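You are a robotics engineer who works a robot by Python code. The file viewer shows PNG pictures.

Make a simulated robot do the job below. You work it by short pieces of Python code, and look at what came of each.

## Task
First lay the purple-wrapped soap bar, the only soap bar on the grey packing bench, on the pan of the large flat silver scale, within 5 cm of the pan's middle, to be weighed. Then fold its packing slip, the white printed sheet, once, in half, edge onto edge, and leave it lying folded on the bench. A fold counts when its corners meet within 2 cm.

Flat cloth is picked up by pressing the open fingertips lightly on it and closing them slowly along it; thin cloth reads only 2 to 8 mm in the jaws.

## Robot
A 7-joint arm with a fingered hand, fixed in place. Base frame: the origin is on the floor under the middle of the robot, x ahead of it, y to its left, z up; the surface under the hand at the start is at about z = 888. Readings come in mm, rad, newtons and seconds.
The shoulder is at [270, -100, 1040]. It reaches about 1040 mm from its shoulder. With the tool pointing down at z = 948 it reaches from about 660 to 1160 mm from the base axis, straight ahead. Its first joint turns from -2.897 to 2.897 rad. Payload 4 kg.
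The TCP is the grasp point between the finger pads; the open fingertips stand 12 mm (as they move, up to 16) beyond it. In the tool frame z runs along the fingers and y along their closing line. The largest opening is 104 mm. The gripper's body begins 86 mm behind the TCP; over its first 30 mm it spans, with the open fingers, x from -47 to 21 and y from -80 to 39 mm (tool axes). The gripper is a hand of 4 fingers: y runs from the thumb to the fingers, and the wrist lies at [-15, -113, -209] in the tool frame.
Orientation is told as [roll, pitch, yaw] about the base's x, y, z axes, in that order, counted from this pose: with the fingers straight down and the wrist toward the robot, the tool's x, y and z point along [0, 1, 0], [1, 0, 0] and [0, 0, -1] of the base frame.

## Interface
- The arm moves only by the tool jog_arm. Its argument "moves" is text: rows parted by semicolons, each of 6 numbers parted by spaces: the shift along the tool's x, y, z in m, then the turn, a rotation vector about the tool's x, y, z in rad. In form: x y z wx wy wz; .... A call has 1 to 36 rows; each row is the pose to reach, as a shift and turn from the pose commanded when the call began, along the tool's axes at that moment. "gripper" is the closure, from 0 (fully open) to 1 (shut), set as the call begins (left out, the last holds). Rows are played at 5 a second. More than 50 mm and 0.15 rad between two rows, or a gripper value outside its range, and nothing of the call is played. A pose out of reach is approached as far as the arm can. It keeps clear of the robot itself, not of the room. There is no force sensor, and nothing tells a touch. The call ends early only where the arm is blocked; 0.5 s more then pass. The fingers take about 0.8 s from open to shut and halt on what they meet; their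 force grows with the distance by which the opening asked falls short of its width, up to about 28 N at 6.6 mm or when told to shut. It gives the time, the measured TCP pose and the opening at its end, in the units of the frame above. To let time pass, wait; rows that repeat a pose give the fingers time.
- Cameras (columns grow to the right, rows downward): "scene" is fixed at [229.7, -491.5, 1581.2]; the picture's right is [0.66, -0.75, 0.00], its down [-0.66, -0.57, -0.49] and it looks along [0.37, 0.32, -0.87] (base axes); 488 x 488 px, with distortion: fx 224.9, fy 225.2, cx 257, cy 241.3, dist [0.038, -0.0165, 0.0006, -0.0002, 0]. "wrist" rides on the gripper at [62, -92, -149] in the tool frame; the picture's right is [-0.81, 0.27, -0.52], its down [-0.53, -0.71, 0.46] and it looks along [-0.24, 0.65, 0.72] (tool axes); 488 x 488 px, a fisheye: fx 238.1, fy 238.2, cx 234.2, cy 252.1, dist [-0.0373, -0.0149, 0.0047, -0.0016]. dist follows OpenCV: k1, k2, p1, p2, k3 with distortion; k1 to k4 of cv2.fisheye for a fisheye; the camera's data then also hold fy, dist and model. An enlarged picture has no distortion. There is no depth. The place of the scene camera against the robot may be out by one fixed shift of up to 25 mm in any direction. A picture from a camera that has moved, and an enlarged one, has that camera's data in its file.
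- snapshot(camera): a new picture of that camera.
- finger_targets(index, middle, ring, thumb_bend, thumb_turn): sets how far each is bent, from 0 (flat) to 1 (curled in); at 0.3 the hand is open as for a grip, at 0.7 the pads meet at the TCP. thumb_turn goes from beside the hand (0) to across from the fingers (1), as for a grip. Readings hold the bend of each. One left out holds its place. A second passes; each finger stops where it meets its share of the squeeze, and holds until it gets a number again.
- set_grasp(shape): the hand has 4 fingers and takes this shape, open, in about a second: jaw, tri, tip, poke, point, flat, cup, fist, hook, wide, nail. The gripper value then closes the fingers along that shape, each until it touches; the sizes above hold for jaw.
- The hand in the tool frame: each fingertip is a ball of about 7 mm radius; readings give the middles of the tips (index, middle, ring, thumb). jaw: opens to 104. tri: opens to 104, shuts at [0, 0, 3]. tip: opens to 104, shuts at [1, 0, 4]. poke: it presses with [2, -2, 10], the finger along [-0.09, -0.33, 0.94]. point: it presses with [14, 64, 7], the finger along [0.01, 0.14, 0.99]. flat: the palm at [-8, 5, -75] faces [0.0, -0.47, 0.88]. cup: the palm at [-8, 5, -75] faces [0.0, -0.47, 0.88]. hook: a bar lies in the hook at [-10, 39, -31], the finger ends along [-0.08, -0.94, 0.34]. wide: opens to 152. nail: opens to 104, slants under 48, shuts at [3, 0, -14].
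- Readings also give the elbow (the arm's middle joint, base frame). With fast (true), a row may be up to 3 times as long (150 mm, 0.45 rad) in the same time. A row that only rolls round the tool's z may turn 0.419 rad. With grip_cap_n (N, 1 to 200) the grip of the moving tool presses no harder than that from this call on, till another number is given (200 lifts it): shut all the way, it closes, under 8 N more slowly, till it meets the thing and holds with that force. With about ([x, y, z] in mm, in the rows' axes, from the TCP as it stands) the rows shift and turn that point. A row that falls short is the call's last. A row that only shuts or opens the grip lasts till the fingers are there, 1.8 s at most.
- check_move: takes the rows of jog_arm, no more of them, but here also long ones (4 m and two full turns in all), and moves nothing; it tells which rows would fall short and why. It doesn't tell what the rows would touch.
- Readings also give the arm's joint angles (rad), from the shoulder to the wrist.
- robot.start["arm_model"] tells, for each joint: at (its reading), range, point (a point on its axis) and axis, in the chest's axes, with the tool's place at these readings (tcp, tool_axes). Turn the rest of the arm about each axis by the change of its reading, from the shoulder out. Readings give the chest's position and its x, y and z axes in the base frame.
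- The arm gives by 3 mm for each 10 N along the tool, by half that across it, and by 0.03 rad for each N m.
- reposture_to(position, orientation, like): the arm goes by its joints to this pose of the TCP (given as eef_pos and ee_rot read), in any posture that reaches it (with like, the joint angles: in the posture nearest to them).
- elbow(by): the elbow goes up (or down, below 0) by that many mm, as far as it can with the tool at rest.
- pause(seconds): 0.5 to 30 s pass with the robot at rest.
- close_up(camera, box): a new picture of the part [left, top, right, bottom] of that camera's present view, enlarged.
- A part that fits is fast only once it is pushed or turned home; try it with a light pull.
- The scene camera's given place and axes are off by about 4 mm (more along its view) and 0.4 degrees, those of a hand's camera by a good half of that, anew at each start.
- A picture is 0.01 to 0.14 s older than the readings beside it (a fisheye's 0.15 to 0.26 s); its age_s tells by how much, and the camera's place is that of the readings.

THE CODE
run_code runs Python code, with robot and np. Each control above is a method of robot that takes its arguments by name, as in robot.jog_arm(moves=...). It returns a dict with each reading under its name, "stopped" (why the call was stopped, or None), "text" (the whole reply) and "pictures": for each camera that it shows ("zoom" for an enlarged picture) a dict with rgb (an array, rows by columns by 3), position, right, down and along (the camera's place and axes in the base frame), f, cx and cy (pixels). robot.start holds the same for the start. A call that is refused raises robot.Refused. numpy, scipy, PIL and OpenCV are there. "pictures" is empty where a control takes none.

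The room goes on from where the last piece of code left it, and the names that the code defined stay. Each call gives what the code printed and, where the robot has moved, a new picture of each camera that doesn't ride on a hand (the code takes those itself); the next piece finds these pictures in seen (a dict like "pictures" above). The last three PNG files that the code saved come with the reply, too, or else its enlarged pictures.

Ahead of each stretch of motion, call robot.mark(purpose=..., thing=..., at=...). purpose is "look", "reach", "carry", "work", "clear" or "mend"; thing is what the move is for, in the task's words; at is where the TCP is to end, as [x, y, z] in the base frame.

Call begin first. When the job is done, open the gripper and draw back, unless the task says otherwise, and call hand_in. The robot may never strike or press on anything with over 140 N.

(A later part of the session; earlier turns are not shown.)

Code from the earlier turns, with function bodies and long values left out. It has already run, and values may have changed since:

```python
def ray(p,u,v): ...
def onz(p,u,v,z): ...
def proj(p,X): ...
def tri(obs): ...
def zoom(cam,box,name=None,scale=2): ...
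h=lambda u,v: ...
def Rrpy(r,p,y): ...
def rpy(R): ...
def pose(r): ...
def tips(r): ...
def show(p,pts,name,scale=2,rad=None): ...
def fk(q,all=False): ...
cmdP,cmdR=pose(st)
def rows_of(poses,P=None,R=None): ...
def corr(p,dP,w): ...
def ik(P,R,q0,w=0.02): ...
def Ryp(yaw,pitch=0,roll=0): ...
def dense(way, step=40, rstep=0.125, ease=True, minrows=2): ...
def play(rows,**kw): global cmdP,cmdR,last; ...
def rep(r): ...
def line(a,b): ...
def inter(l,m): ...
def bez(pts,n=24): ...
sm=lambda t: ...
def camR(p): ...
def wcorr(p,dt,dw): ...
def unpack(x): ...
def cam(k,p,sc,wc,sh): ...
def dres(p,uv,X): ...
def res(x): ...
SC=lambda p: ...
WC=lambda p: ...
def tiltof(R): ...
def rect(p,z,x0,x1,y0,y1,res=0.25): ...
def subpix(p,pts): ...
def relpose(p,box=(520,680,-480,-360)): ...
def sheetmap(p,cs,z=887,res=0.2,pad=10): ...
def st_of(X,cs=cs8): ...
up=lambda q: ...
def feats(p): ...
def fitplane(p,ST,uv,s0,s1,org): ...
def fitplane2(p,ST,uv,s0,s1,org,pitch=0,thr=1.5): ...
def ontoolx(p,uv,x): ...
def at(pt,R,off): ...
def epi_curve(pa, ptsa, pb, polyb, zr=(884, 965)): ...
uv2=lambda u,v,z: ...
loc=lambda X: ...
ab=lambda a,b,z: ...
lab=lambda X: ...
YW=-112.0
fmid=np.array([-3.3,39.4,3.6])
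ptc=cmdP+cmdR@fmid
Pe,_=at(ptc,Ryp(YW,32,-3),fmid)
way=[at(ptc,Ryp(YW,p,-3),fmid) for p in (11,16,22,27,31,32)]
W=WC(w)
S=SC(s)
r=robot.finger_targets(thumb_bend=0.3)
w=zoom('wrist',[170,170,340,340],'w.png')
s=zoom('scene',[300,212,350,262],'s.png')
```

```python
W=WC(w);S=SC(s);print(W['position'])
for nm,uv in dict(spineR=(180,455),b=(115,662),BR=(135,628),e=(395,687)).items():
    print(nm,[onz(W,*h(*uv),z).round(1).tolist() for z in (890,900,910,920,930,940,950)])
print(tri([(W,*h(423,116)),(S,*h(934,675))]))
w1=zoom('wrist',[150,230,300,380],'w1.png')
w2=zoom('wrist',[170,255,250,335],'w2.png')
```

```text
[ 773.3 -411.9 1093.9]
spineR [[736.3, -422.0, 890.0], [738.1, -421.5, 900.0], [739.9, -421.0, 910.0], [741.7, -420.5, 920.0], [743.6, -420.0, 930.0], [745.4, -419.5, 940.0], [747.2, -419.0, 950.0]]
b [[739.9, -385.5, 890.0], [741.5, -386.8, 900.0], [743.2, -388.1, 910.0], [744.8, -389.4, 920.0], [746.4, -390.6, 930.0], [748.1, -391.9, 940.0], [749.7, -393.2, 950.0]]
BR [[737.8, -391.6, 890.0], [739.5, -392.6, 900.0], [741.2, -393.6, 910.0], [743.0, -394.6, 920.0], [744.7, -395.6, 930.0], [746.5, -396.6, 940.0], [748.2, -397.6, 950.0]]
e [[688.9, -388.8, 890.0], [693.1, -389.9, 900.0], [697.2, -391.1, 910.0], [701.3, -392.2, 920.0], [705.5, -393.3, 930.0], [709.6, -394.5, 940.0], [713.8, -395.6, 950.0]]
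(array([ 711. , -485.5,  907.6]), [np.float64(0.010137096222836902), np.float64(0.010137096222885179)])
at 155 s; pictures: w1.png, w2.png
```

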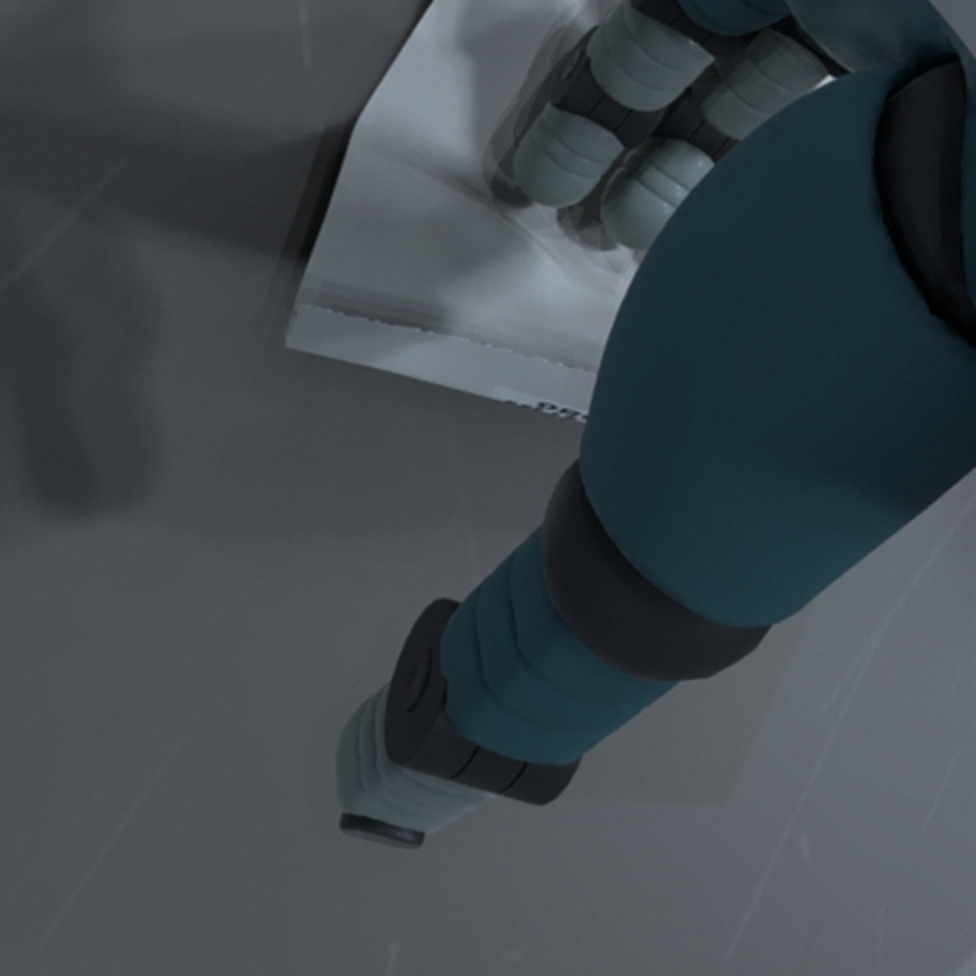

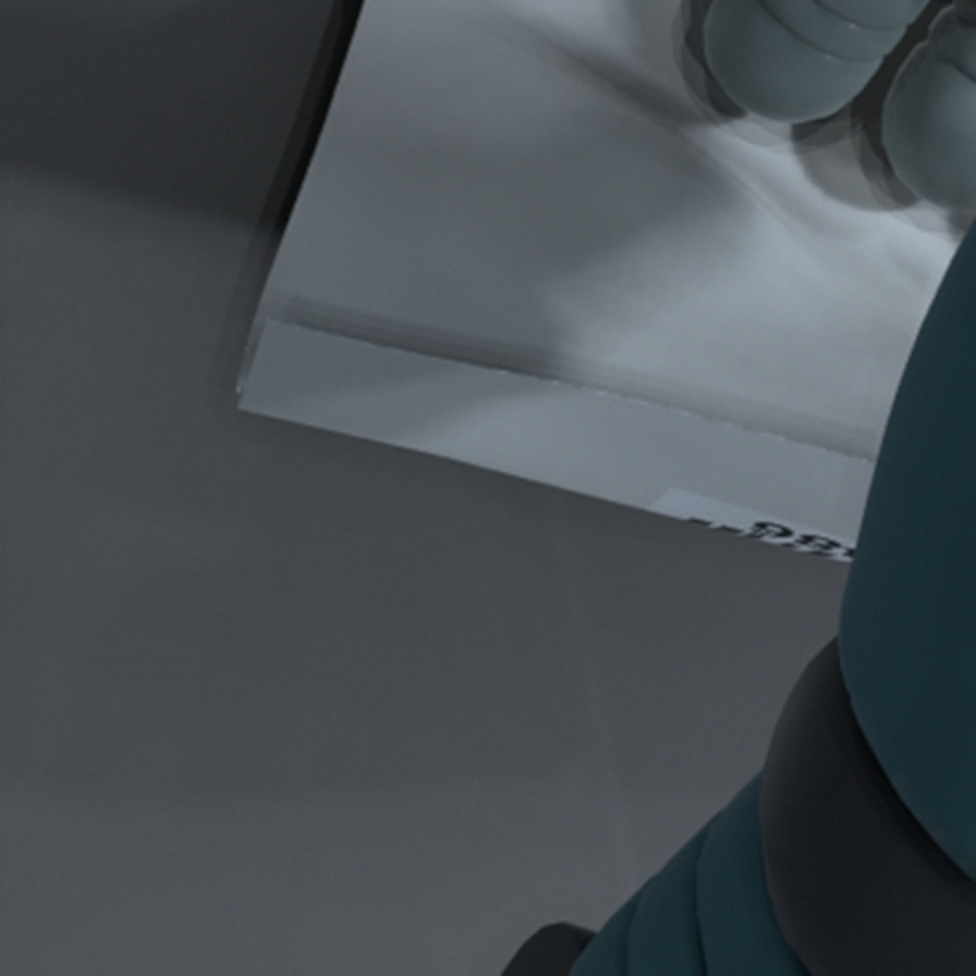

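```python
robot.mark(purpose='look',thing='packing slip',at=[711,-393,918])
r=robot.elbow(by=55);last=r;rep(r);print(tips(r))
w=zoom('wrist',[170,170,340,340],'w.png')
s=zoom('scene',[300,212,350,262],'s.png')
```

```text
t 156.2 pos [ 710.  -390.8  918.4] err [-1.4 -0.3  4.5] rot err deg [-0.5 -0.2  0.1] w 80.8 bend [0.48, 0.46, 0.45, 0.33, 0.99] 
 tips [[5.5, 36.3, 3.8], [-10.7, 39.0, 2.3], [-28.1, 40.8, 0.1], [-2.8, -58.9, 1.0]] 
 q [-1.88, -0.649, -2.255, 1.885, -0.731, 0.979, 1.913] elbow [385.9, -353.3, 1361.8]
[[ 704.3 -419.5  895.9]
 [ 688.1 -416.8  896.4]
 [ 670.9 -413.3  898. ]
 [ 726.  -342.7  948.5]]
at 156 s; pictures: scene, w.png, s.png
```

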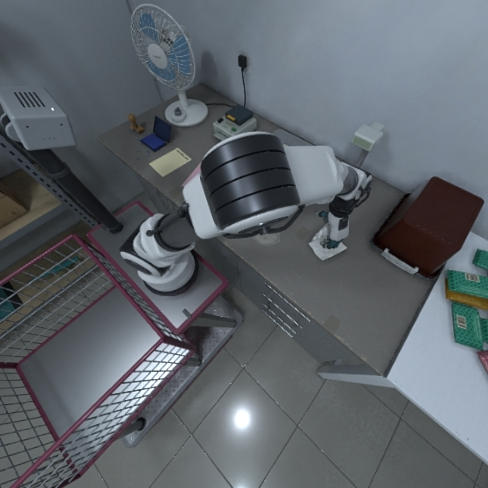

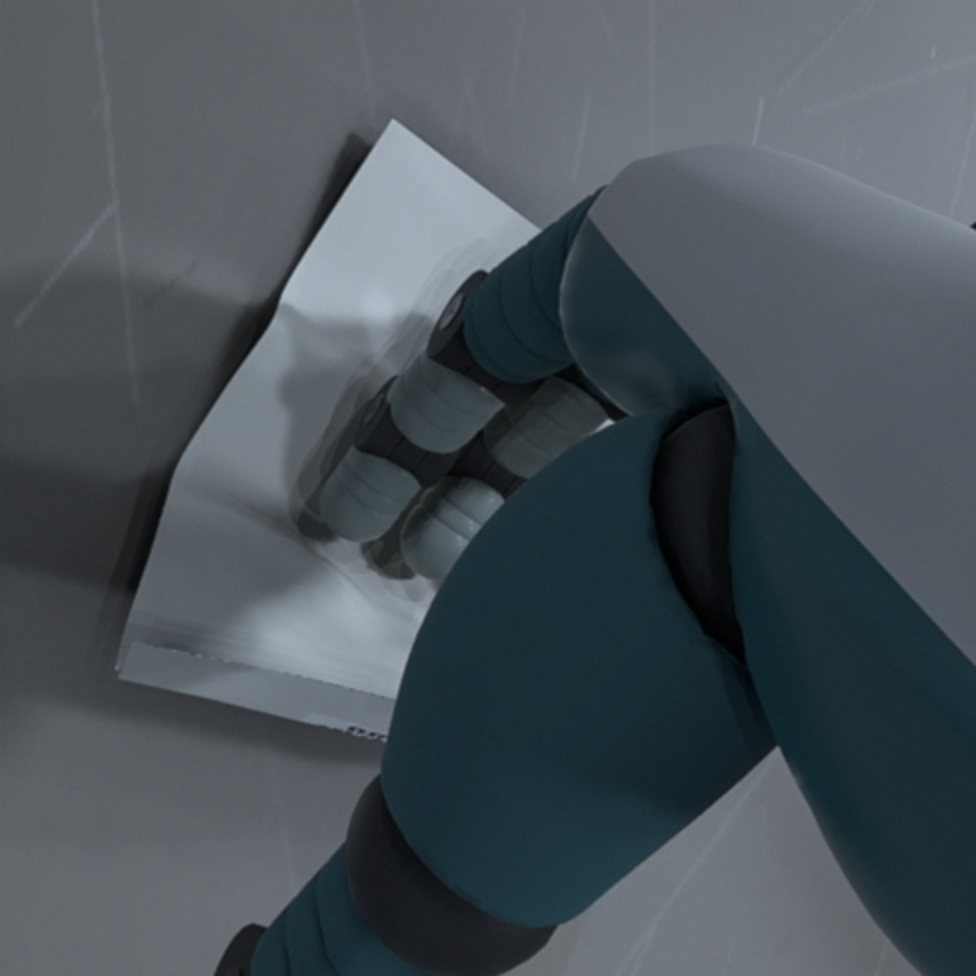

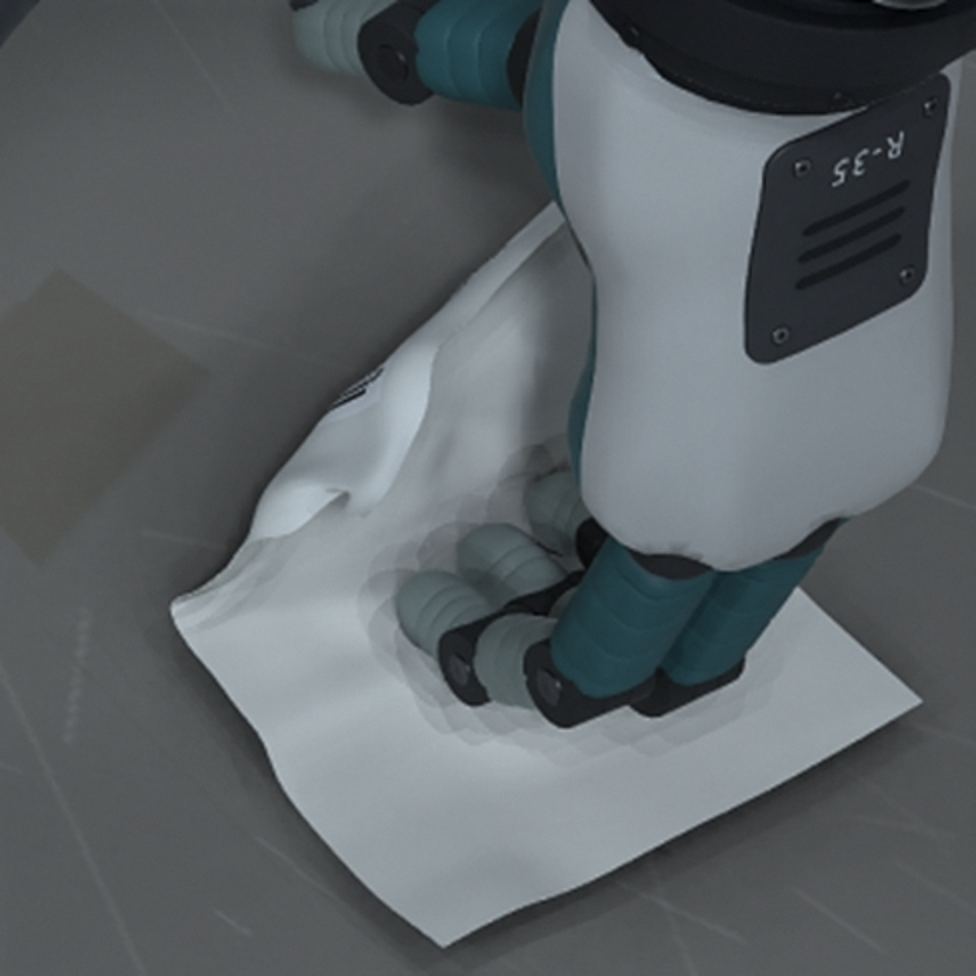

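```python
W=WC(w);S=SC(s)
for nm,uv in dict(spineL=(172,605),l1=(250,541),l2=(345,492),BL=(365,517),e1=(420,425),e2=(440,350),e3=(560,222)).items():
    print(nm,[onz(S,*h(*uv),z).round(1).tolist() for z in (890,900,910,925,940,950,960)])
print(epi_curve(W,[(135,642),(260,668),(390,697)],S,[(440,350),(500,285),(560,222),(640,150)],zr=(900,975)))
print('TR',tri([(W,*h(392,119)),(S,*h(923,702))]))
print('TL',[onz(S,*h(443,947),z).round(1).tolist() for z in (890,900,910)])
s1=zoom('scene',[306,222,330,246],'s1.png')
```

```text
spineL [[646.4, -377.1, 890.0], [640.5, -378.8, 900.0], [634.6, -380.5, 910.0], [625.7, -383.1, 925.0], [616.8, -385.6, 940.0], [610.9, -387.3, 950.0], [605.0, -389.0, 960.0]]
l1 [[666.4, -380.0, 890.0], [660.2, -381.6, 900.0], [654.0, -383.3, 910.0], [644.7, -385.8, 925.0], [635.4, -388.3, 940.0], [629.2, -389.9, 950.0], [623.0, -391.6, 960.0]]
l2 [[686.1, -387.0, 890.0], [679.6, -388.5, 900.0], [673.1, -390.1, 910.0], [663.4, -392.4, 925.0], [653.6, -394.7, 940.0], [647.1, -396.3, 950.0], [640.6, -397.8, 960.0]]
BL [[684.1, -392.6, 890.0], [677.6, -394.0, 900.0], [671.2, -395.5, 910.0], [661.5, -397.7, 925.0], [651.8, -399.9, 940.0], [645.3, -401.4, 950.0], [638.9, -402.9, 960.0]]
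e1 [[706.9, -389.2, 890.0], [700.1, -390.7, 900.0], [693.3, -392.2, 910.0], [683.1, -394.5, 925.0], [672.9, -396.8, 940.0], [666.1, -398.3, 950.0], [659.3, -399.8, 960.0]]
e2 [[722.8, -383.0, 890.0], [715.8, -384.6, 900.0], [708.7, -386.2, 910.0], [698.2, -388.6, 925.0], [687.7, -391.1, 940.0], [680.6, -392.7, 950.0], [673.6, -394.3, 960.0]]
e3 [[761.3, -384.1, 890.0], [753.8, -385.7, 900.0], [746.2, -387.3, 910.0], [734.8, -389.7, 925.0], [723.4, -392.0, 940.0], [715.8, -393.6, 950.0], [708.2, -395.2, 960.0]]
[[ 745.4 -393.   934.8    0. ]
 [ 729.8 -393.   941.5    0. ]
 [ 711.2 -392.   942.     0. ]]
TR (array([ 713.2, -486.2,  895.8]), [np.float64(0.48431447049766374), np.float64(0.48431447049751225)])
TL [[622.2, -449.8, 890.0], [616.7, -450.4, 900.0], [611.1, -451.1, 910.0]]
at 156 s; pictures: s1.png
```

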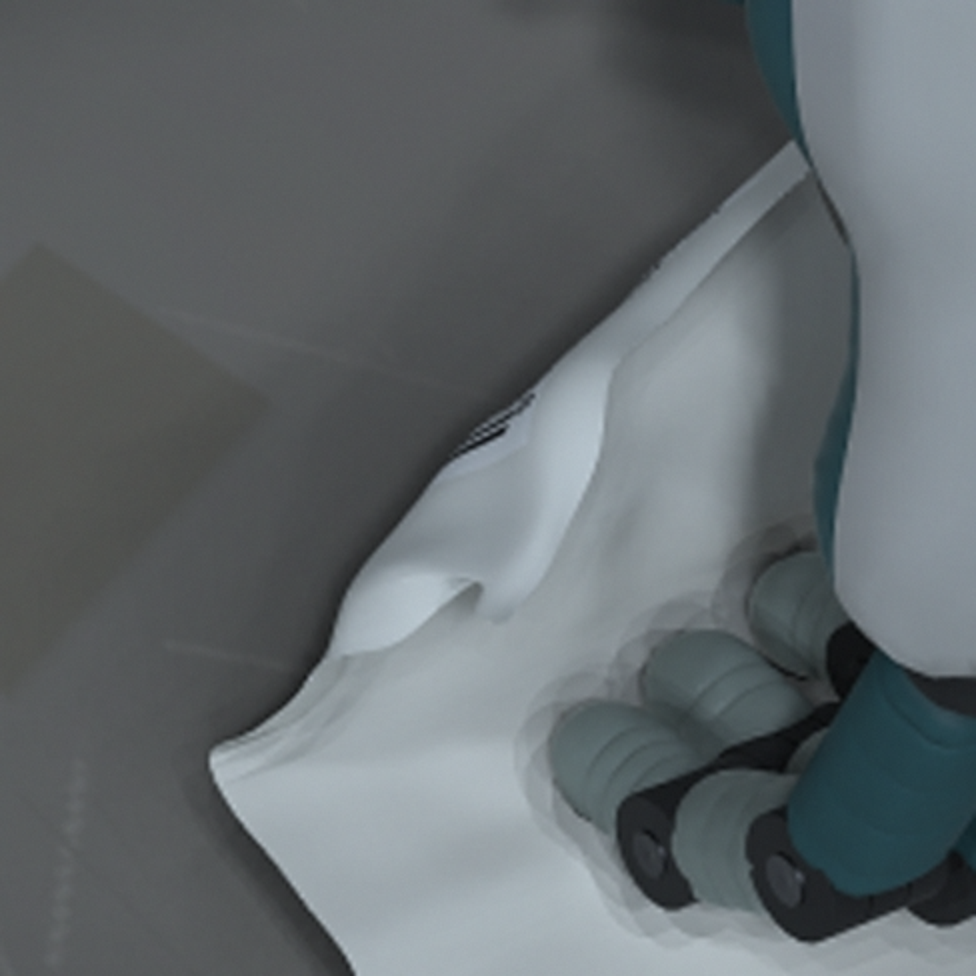

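```python
ed=np.array([-0.375,-0.927,0]);et3=np.array([0.927,-0.375,0])
cur=cmdP+cmdR@fmid;print(cur)
tgt=cur+45*ed;tgt[2]=889.3
Pe,_=at(tgt,Ryp(YW,21,-3),fmid)
robot.mark(purpose='work',thing='packing slip',at=[float(x) for x in (Pe+[0,0,5]).round()])
def wp(d,z,p): 
    q=cur+d*ed;q[2]=z;return at(q,Ryp(YW,p,-3),fmid)
way=[wp(0,897,31),wp(4,906,28),wp(14,913,24),wp(29,914,21),wp(41,910,20),wp(45,902,20),wp(45,895,21)]
r=play(way);rep(r);print(tips(r))
w=zoom('wrist',[150,200,330,380])
w=zoom('wrist',[150,200,330,380],'w.png')
s=zoom('scene',[300,212,356,268],'s.png')
```

```text
[ 696.3 -418.5  890.1]
t 158.2 pos [ 696.  -427.4  914.7] err [0.  1.1 2.4] rot err deg [ 0.  -0.1  0.1] w 83.6 bend [0.46, 0.45, 0.45, 0.33, 0.99] 
 tips [[5.8, 39.3, 4.6], [-10.9, 40.4, 4.6], [-28.1, 40.8, 0.1], [-2.8, -58.9, 1.0]] 
 q [-1.841, -0.696, -2.178, 1.892, -0.984, 1.1, 2.077] elbow [377.7, -371.7, 1350.5]
[[ 688.1 -461.9  896. ]
 [ 672.2 -456.9  896.4]
 [ 655.6 -452.7  901.2]
 [ 714.  -375.1  935.1]]
at 158 s; pictures: scene, w.png, s.png
```

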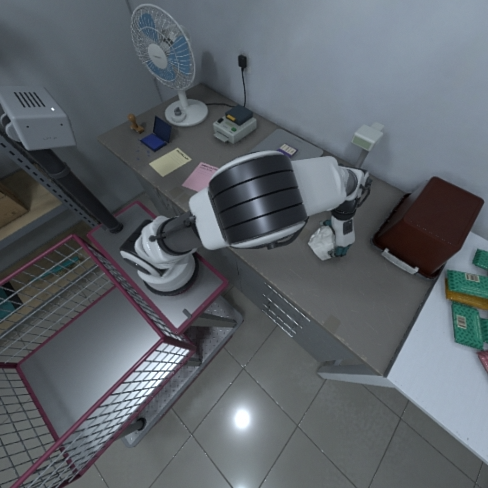

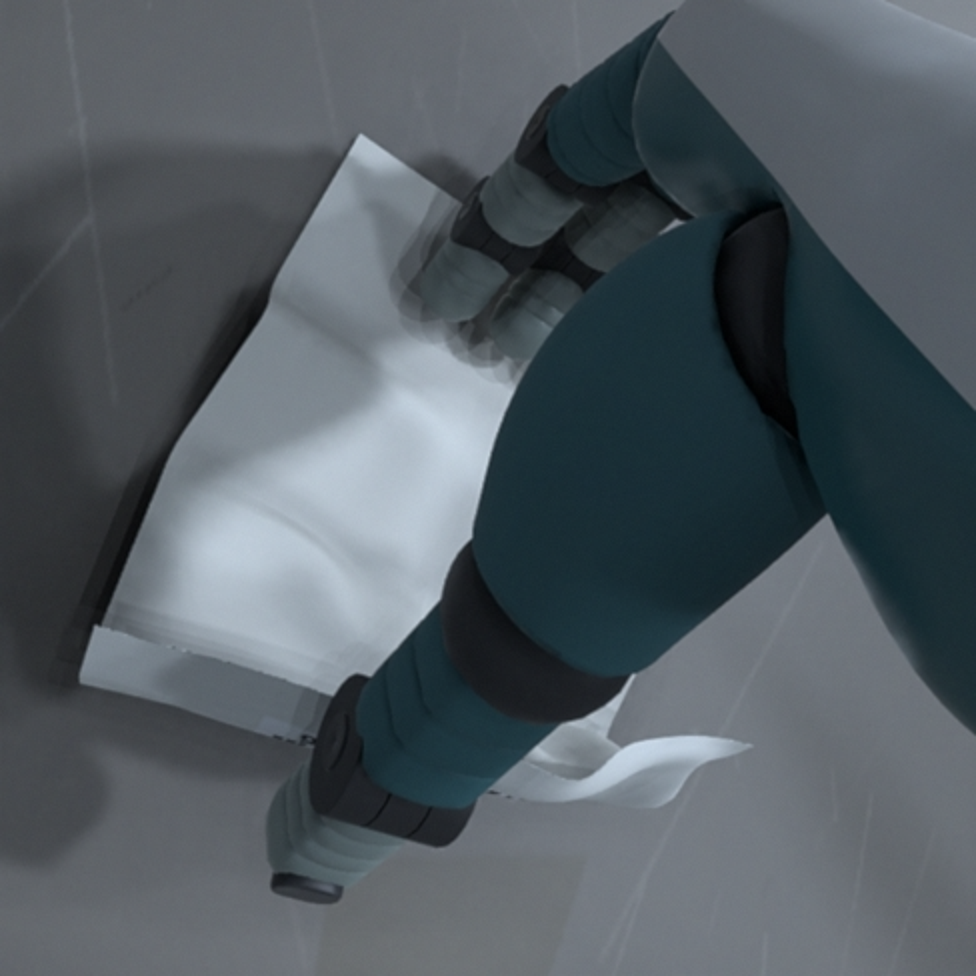

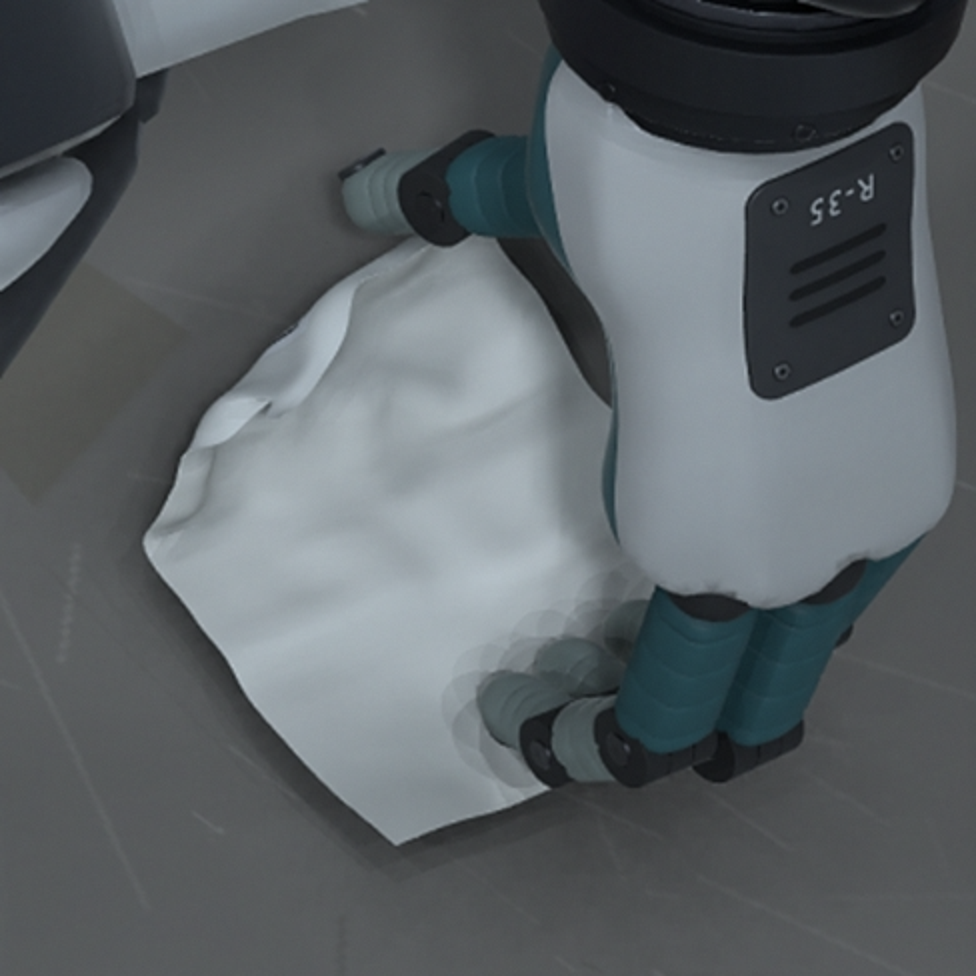

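```python
W=WC(w);S=SC(s)
print('BL',tri([(W,*h(753,745)),(S,*h(275,420))]))
print('TR',[onz(W,*h(360,133),z).round(1).tolist() for z in (888,893,900)])
print('TL',[onz(S,*h(396,846),z).round(1).tolist() for z in (890,900,910)])
print('spL',tri([(W,*h(607,737)),(S,*h(144,542))]))
print('right',epi_curve(S,[(500,245),(545,305),(575,365),(605,400)],W,[(360,133),(278,272),(268,310),(172,447),(103,626),(80,682)]))
print('top',epi_curve(W,[(95,626),(200,655),(330,693)],S,[(355,290),(400,262),(430,245),(500,205)],zr=(900,975)))
for nm,uv in dict(spineR=(172,447),b=(80,682),BR=(95,626)).items():
    print(nm,[onz(W,*h(*uv),z).round(1).tolist() for z in (890,900,910,920,930,940,950)])
```

```text
BL (array([ 648.5, -390. ,  946.5]), [np.float64(1.1833932952663746), np.float64(1.1833932952663613)])
TR [[708.1, -490.7, 888.0], [709.7, -488.9, 893.0], [711.9, -486.5, 900.0]]
TL [[622.0, -450.0, 890.0], [616.5, -450.6, 900.0], [610.9, -451.2, 910.0]]
spL (array([ 640.7, -378.8,  896.1]), [np.float64(1.8021397005703632), np.float64(1.8021397005703366)])
right [[ 742.  -392.3  902.5    0.2]
 [ 738.7 -406.4  898.5    0.1]
 [ 735.4 -417.9  891.8    0.3]
 [ 732.6 -426.8  891.2    0.3]]
top [[ 743.8 -395.9  909.5   19.8]
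 [ 731.3 -395.6  926.5   12.5]
 [ 718.  -395.   945.     3.5]]
spineR [[733.8, -424.1, 890.0], [735.6, -424.0, 900.0], [737.5, -423.8, 910.0], [739.4, -423.6, 920.0], [741.2, -423.5, 930.0], [743.1, -423.3, 940.0], [745.0, -423.2, 950.0]]
b [[741.5, -384.2, 890.0], [742.9, -386.1, 900.0], [744.4, -388.0, 910.0], [745.9, -389.9, 920.0], [747.4, -391.7, 930.0], [748.8, -393.6, 940.0], [750.3, -395.5, 950.0]]
BR [[740.8, -393.2, 890.0], [742.3, -394.6, 900.0], [743.9, -396.0, 910.0], [745.4, -397.5, 920.0], [746.9, -398.9, 930.0], [748.4, -400.3, 940.0], [749.9, -401.7, 950.0]]
at 158 s; pictures: none, as the robot has not moved
```

```python
YW=-113.
cur=cmdP+cmdR@fmid
tgt=np.array([693.5,-425.2,889.3]);print(cur,tgt)
Pe,_=at(tgt,Ryp(YW,22,-3),fmid)
robot.mark(purpose='work',thing='packing slip',at=[float(x) for x in (Pe+[0,0,5]).round()])
def wp(f,z,p): 
    q=cur+(tgt-cur)*f;q[2]=z;return at(q,Ryp(YW,p,-3),fmid)
way=[wp(0,902,21),wp(0.15,909,21),wp(0.5,912,21),wp(0.85,910,21),wp(1,903,22),wp(1,895,22),wp(1,889.3,22)]
r=play(way);rep(r);print(tips(r))
w=zoom('wrist',[150,190,330,370])
w=zoom('wrist',[150,190,330,370],'w.png')
s=zoom('scene',[300,212,356,268],'s.png')
```

```text
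[ 679.4 -460.2  895. ] [ 693.5 -425.2  889.3]
t 160.0 pos [ 710.1 -393.2  912.7] err [-0.4  0.9  5.5] rot err deg [-0.7  0.  -0. ] w 81.6 bend [0.47, 0.45, 0.45, 0.33, 0.99] 
 tips [[4.1, 36.7, 3.6], [-11.9, 38.6, 4.2], [-28.1, 40.8, 0.1], [-2.8, -58.9, 1.0]] 
 q [-1.897, -0.693, -2.169, 1.911, -0.972, 1.108, 2.162] elbow [397.2, -361.2, 1349.8]
[[ 700.9 -424.9  895.8]
 [ 685.5 -420.4  895.3]
 [ 669.3 -417.7  899. ]
 [ 729.  -341.3  933.4]]
at 160 s; pictures: scene, w.png, s.png
```

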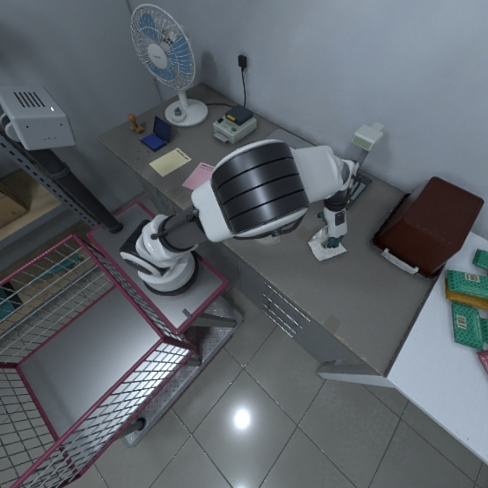

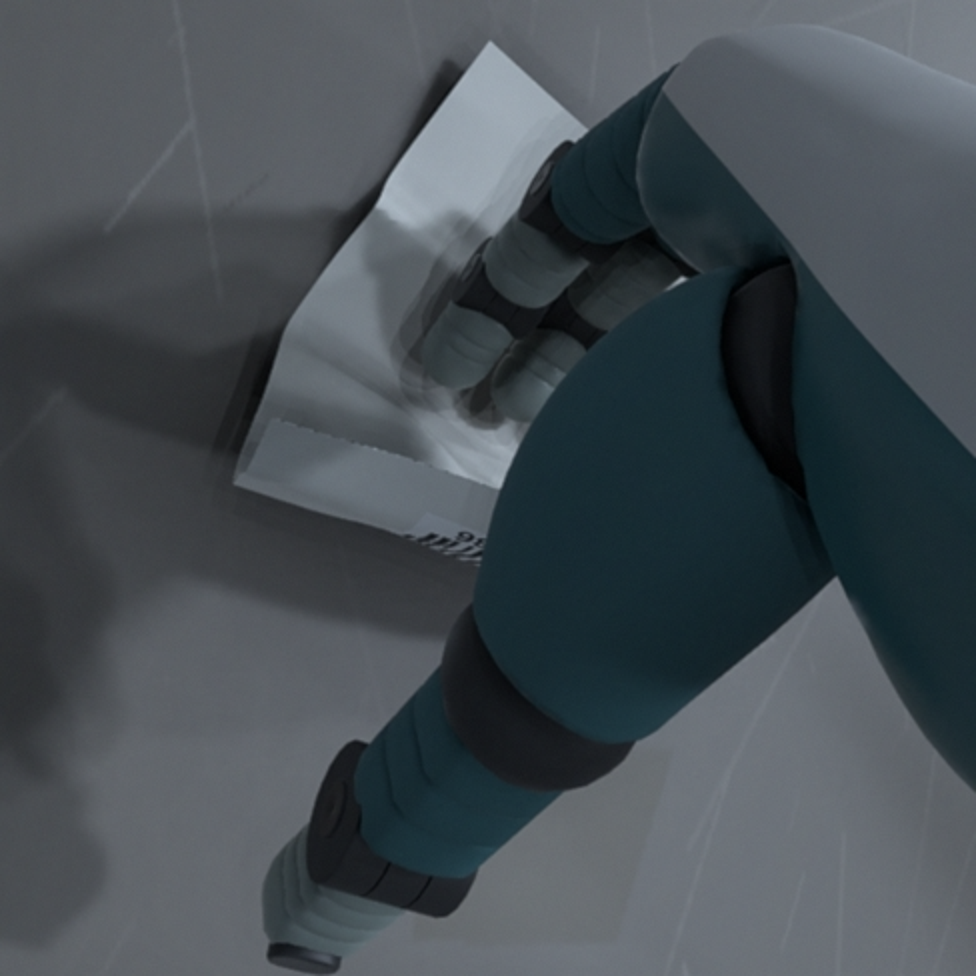

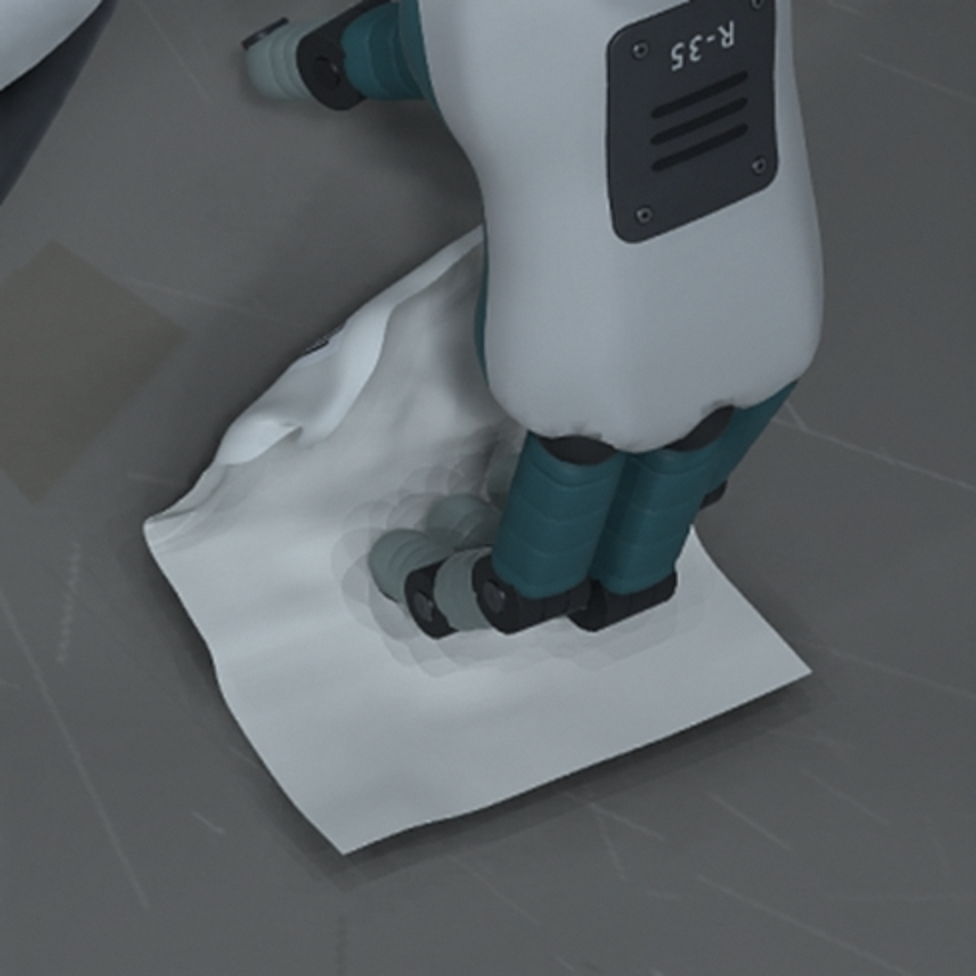

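```python
r=robot.finger_targets(thumb_bend=0.83);last=r
rep(r);print(tips(r))
w=zoom('wrist',[170,180,310,320])
w=zoom('wrist',[170,180,310,320],'w.png')
s=zoom('scene',[306,222,346,262],'s.png')
```

```text
t 161.4 pos [ 710.2 -393.5  912.6] err [-0.3  0.6  5.4] rot err deg [-1.   0.1 -0.1] w 10.4 bend [0.48, 0.45, 0.45, 0.83, 1.0] 
 tips [[4.1, 36.7, 3.6], [-10.8, 40.1, 3.9], [-28.1, 40.8, 0.1], [7.0, 14.3, -7.5]] 
 q [-1.899, -0.693, -2.171, 1.911, -0.972, 1.108, 2.164] elbow [393.4, -359.3, 1349.4]
[[ 701.  -425.3  895.9]
 [ 686.  -422.6  895. ]
 [ 669.3 -418.   899.1]
 [ 710.8 -411.   914.2]]
at 161 s; pictures: scene, w.png, s.png
```

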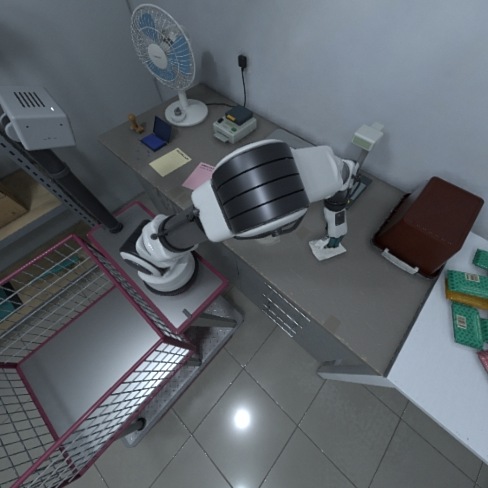

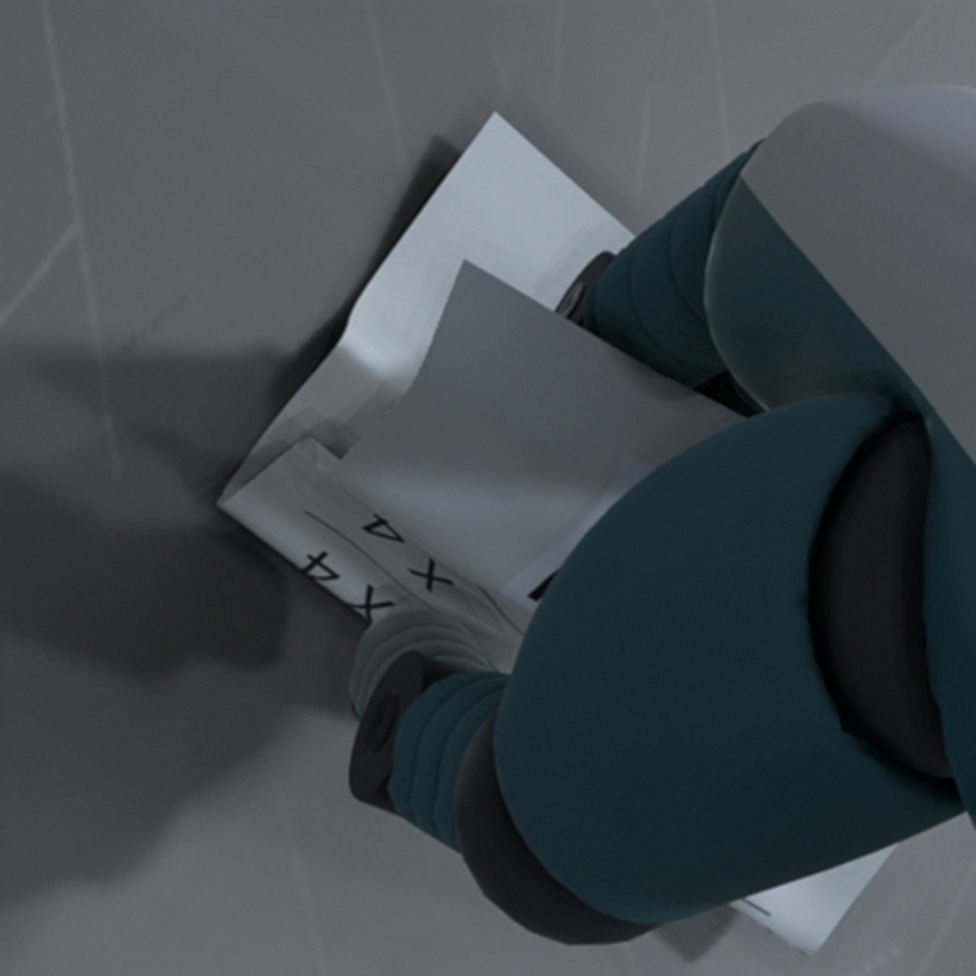

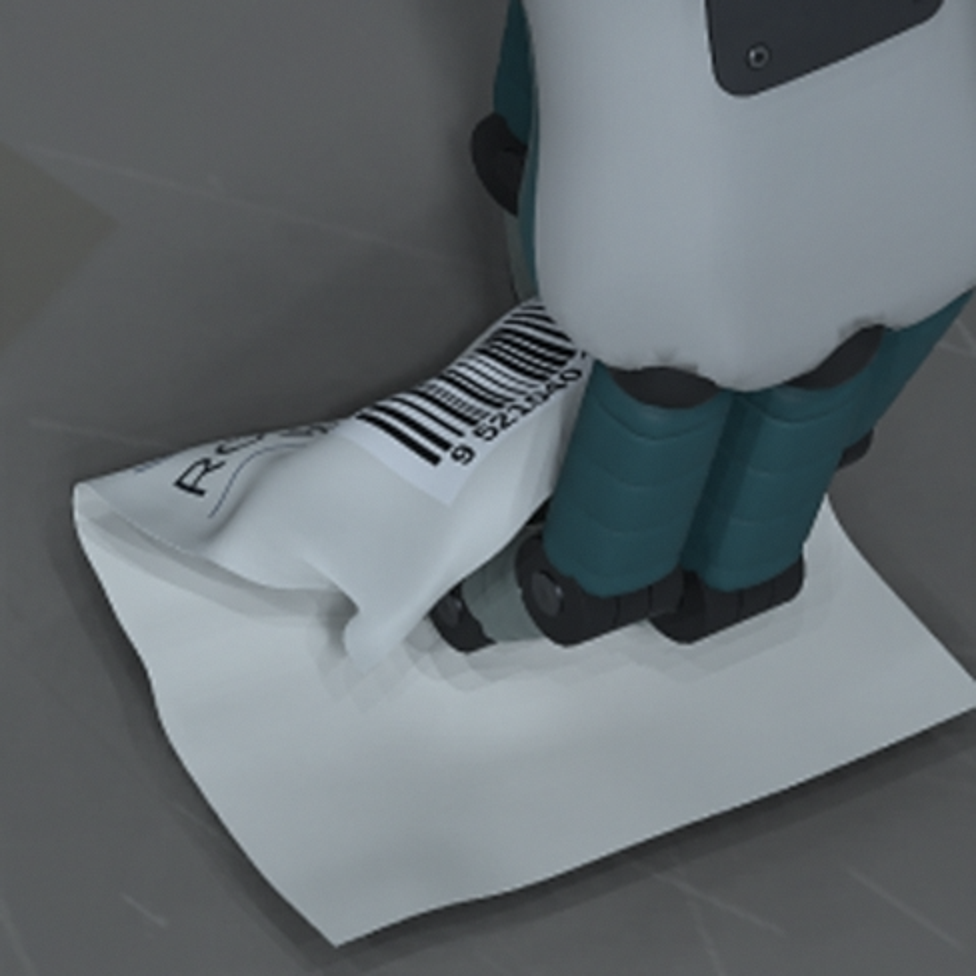

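```python
ptc=cmdP+cmdR@fmid
way=[at(ptc+[0,0,-0.5],Ryp(YW,p,-3),fmid) for p in (25,30,33,34)]
r=play(way)
r=robot.finger_targets(thumb_bend=0.92);last=r
rep(r);print(tips(r))
w=zoom('wrist',[170,180,310,320])
w=zoom('wrist',[170,180,310,320],'w.png')
s=zoom('scene',[306,222,346,262],'s.png')
```

```text
t 163.8 pos [ 707.8 -397.6  918.6] err [-0.9  0.7  4.9] rot err deg [-0.7  0.1 -0.1] w 9.3 bend [0.48, 0.46, 0.45, 1.0, 0.85] 
 tips [[4.8, 36.3, 3.3], [-11.5, 39.1, 2.4], [-28.1, 40.8, 0.1], [3.5, 26.8, -18.9]] 
 q [-1.756, -0.756, -2.077, 1.871, -0.84, 1.07, 1.997] elbow [363.4, -394.3, 1337.1]
[[ 701.  -425.6  895.7]
 [ 684.8 -422.2  895.6]
 [ 668.4 -418.7  897.3]
 [ 699.1 -429.4  919.5]]
at 165 s; pictures: scene, w.png, s.png
```

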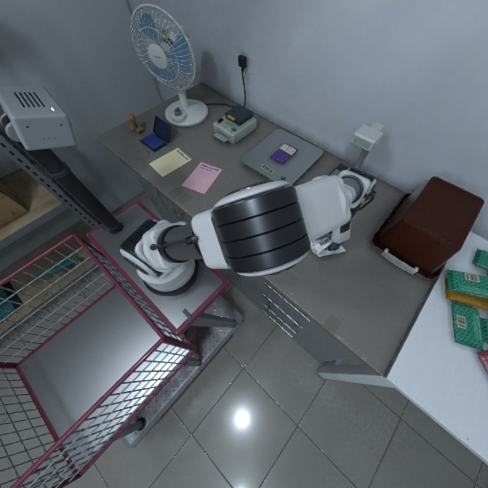

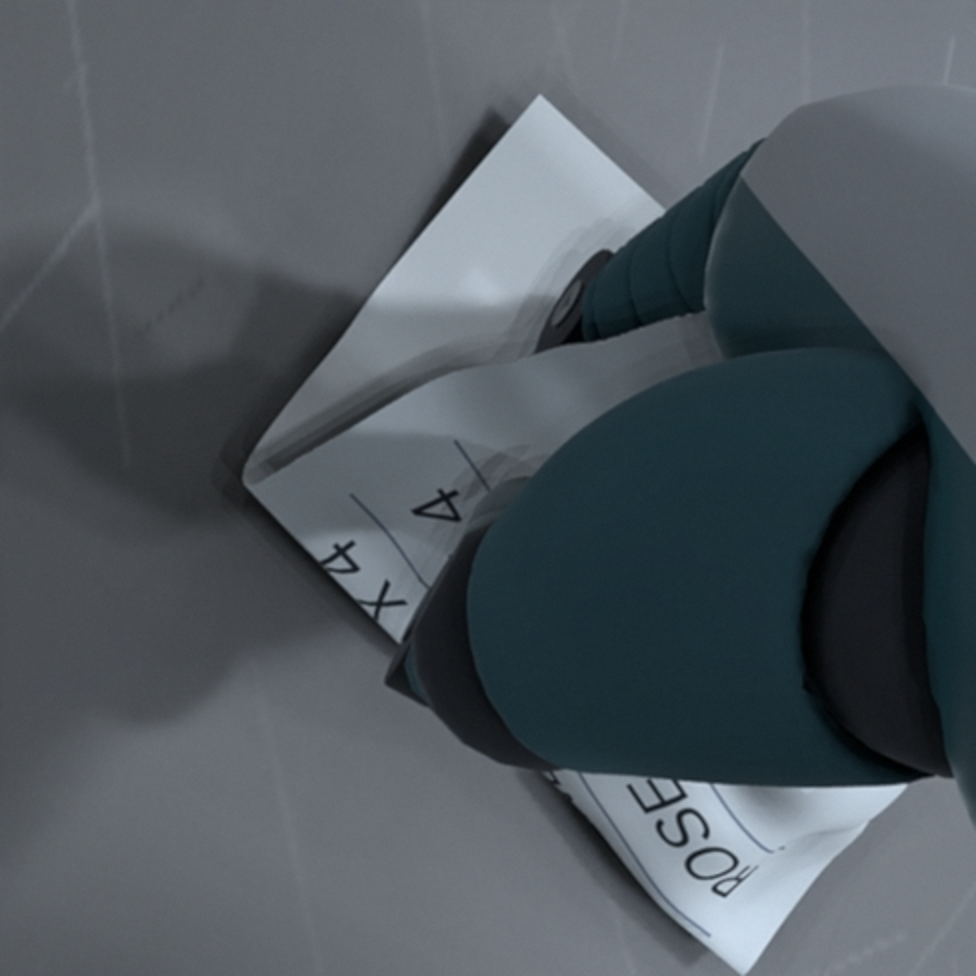

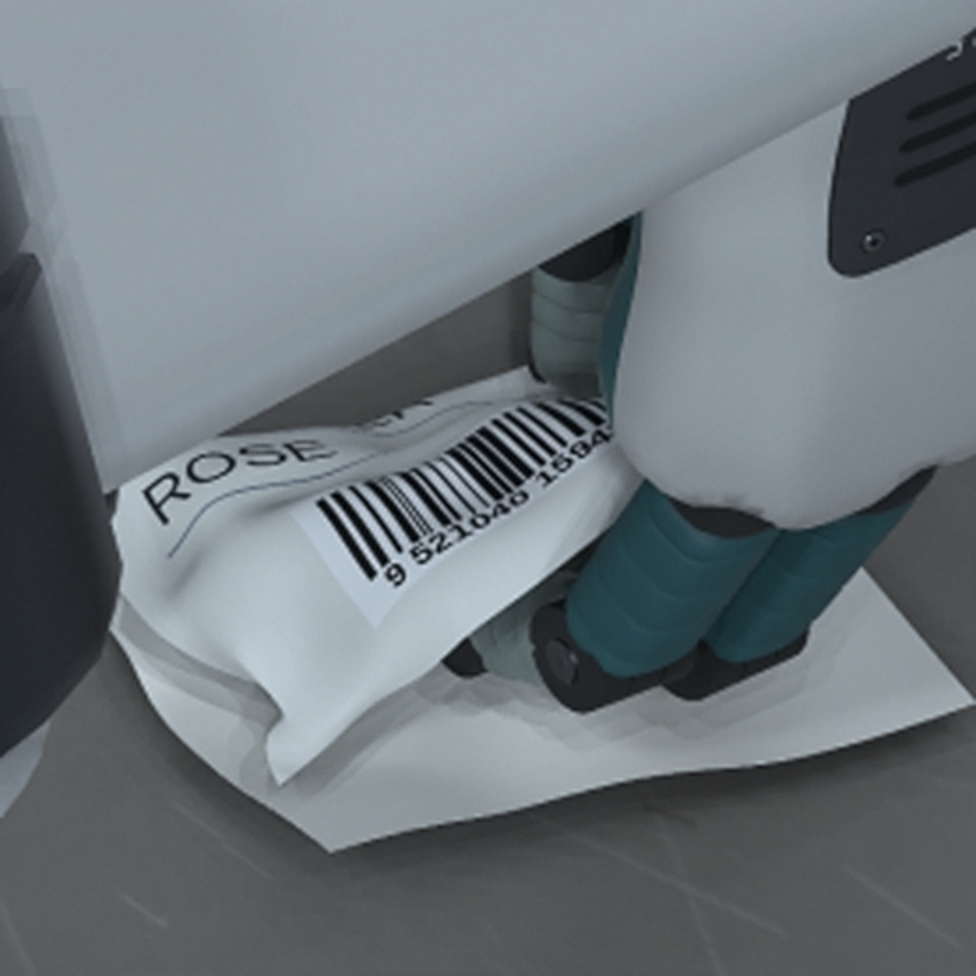

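```python
r=robot.finger_targets(thumb_bend=0.38,thumb_turn=1.0);last=r
rep(r);print(tips(r))
w=zoom('wrist',[170,180,330,340])
w=zoom('wrist',[170,180,330,340],'w.png')
s=zoom('scene',[306,222,346,262],'s.png')
```

```text
t 165.7 pos [ 707.7 -397.6  918.6] err [-1.   0.7  4.9] rot err deg [-0.7  0.1 -0.1] w 67.7 bend [0.48, 0.46, 0.45, 0.37, 0.99] 
 tips [[4.8, 36.3, 3.3], [-11.5, 39.1, 2.4], [-28.1, 40.8, 0.1], [-0.1, -46.3, 4.1]] 
 q [-1.756, -0.756, -2.077, 1.871, -0.84, 1.07, 1.998] elbow [363.4, -394.3, 1337.1]
[[ 700.9 -425.6  895.7]
 [ 684.7 -422.2  895.6]
 [ 668.3 -418.7  897.3]
 [ 723.4 -359.8  940.6]]
at 166 s; pictures: scene, w.png, s.png
```

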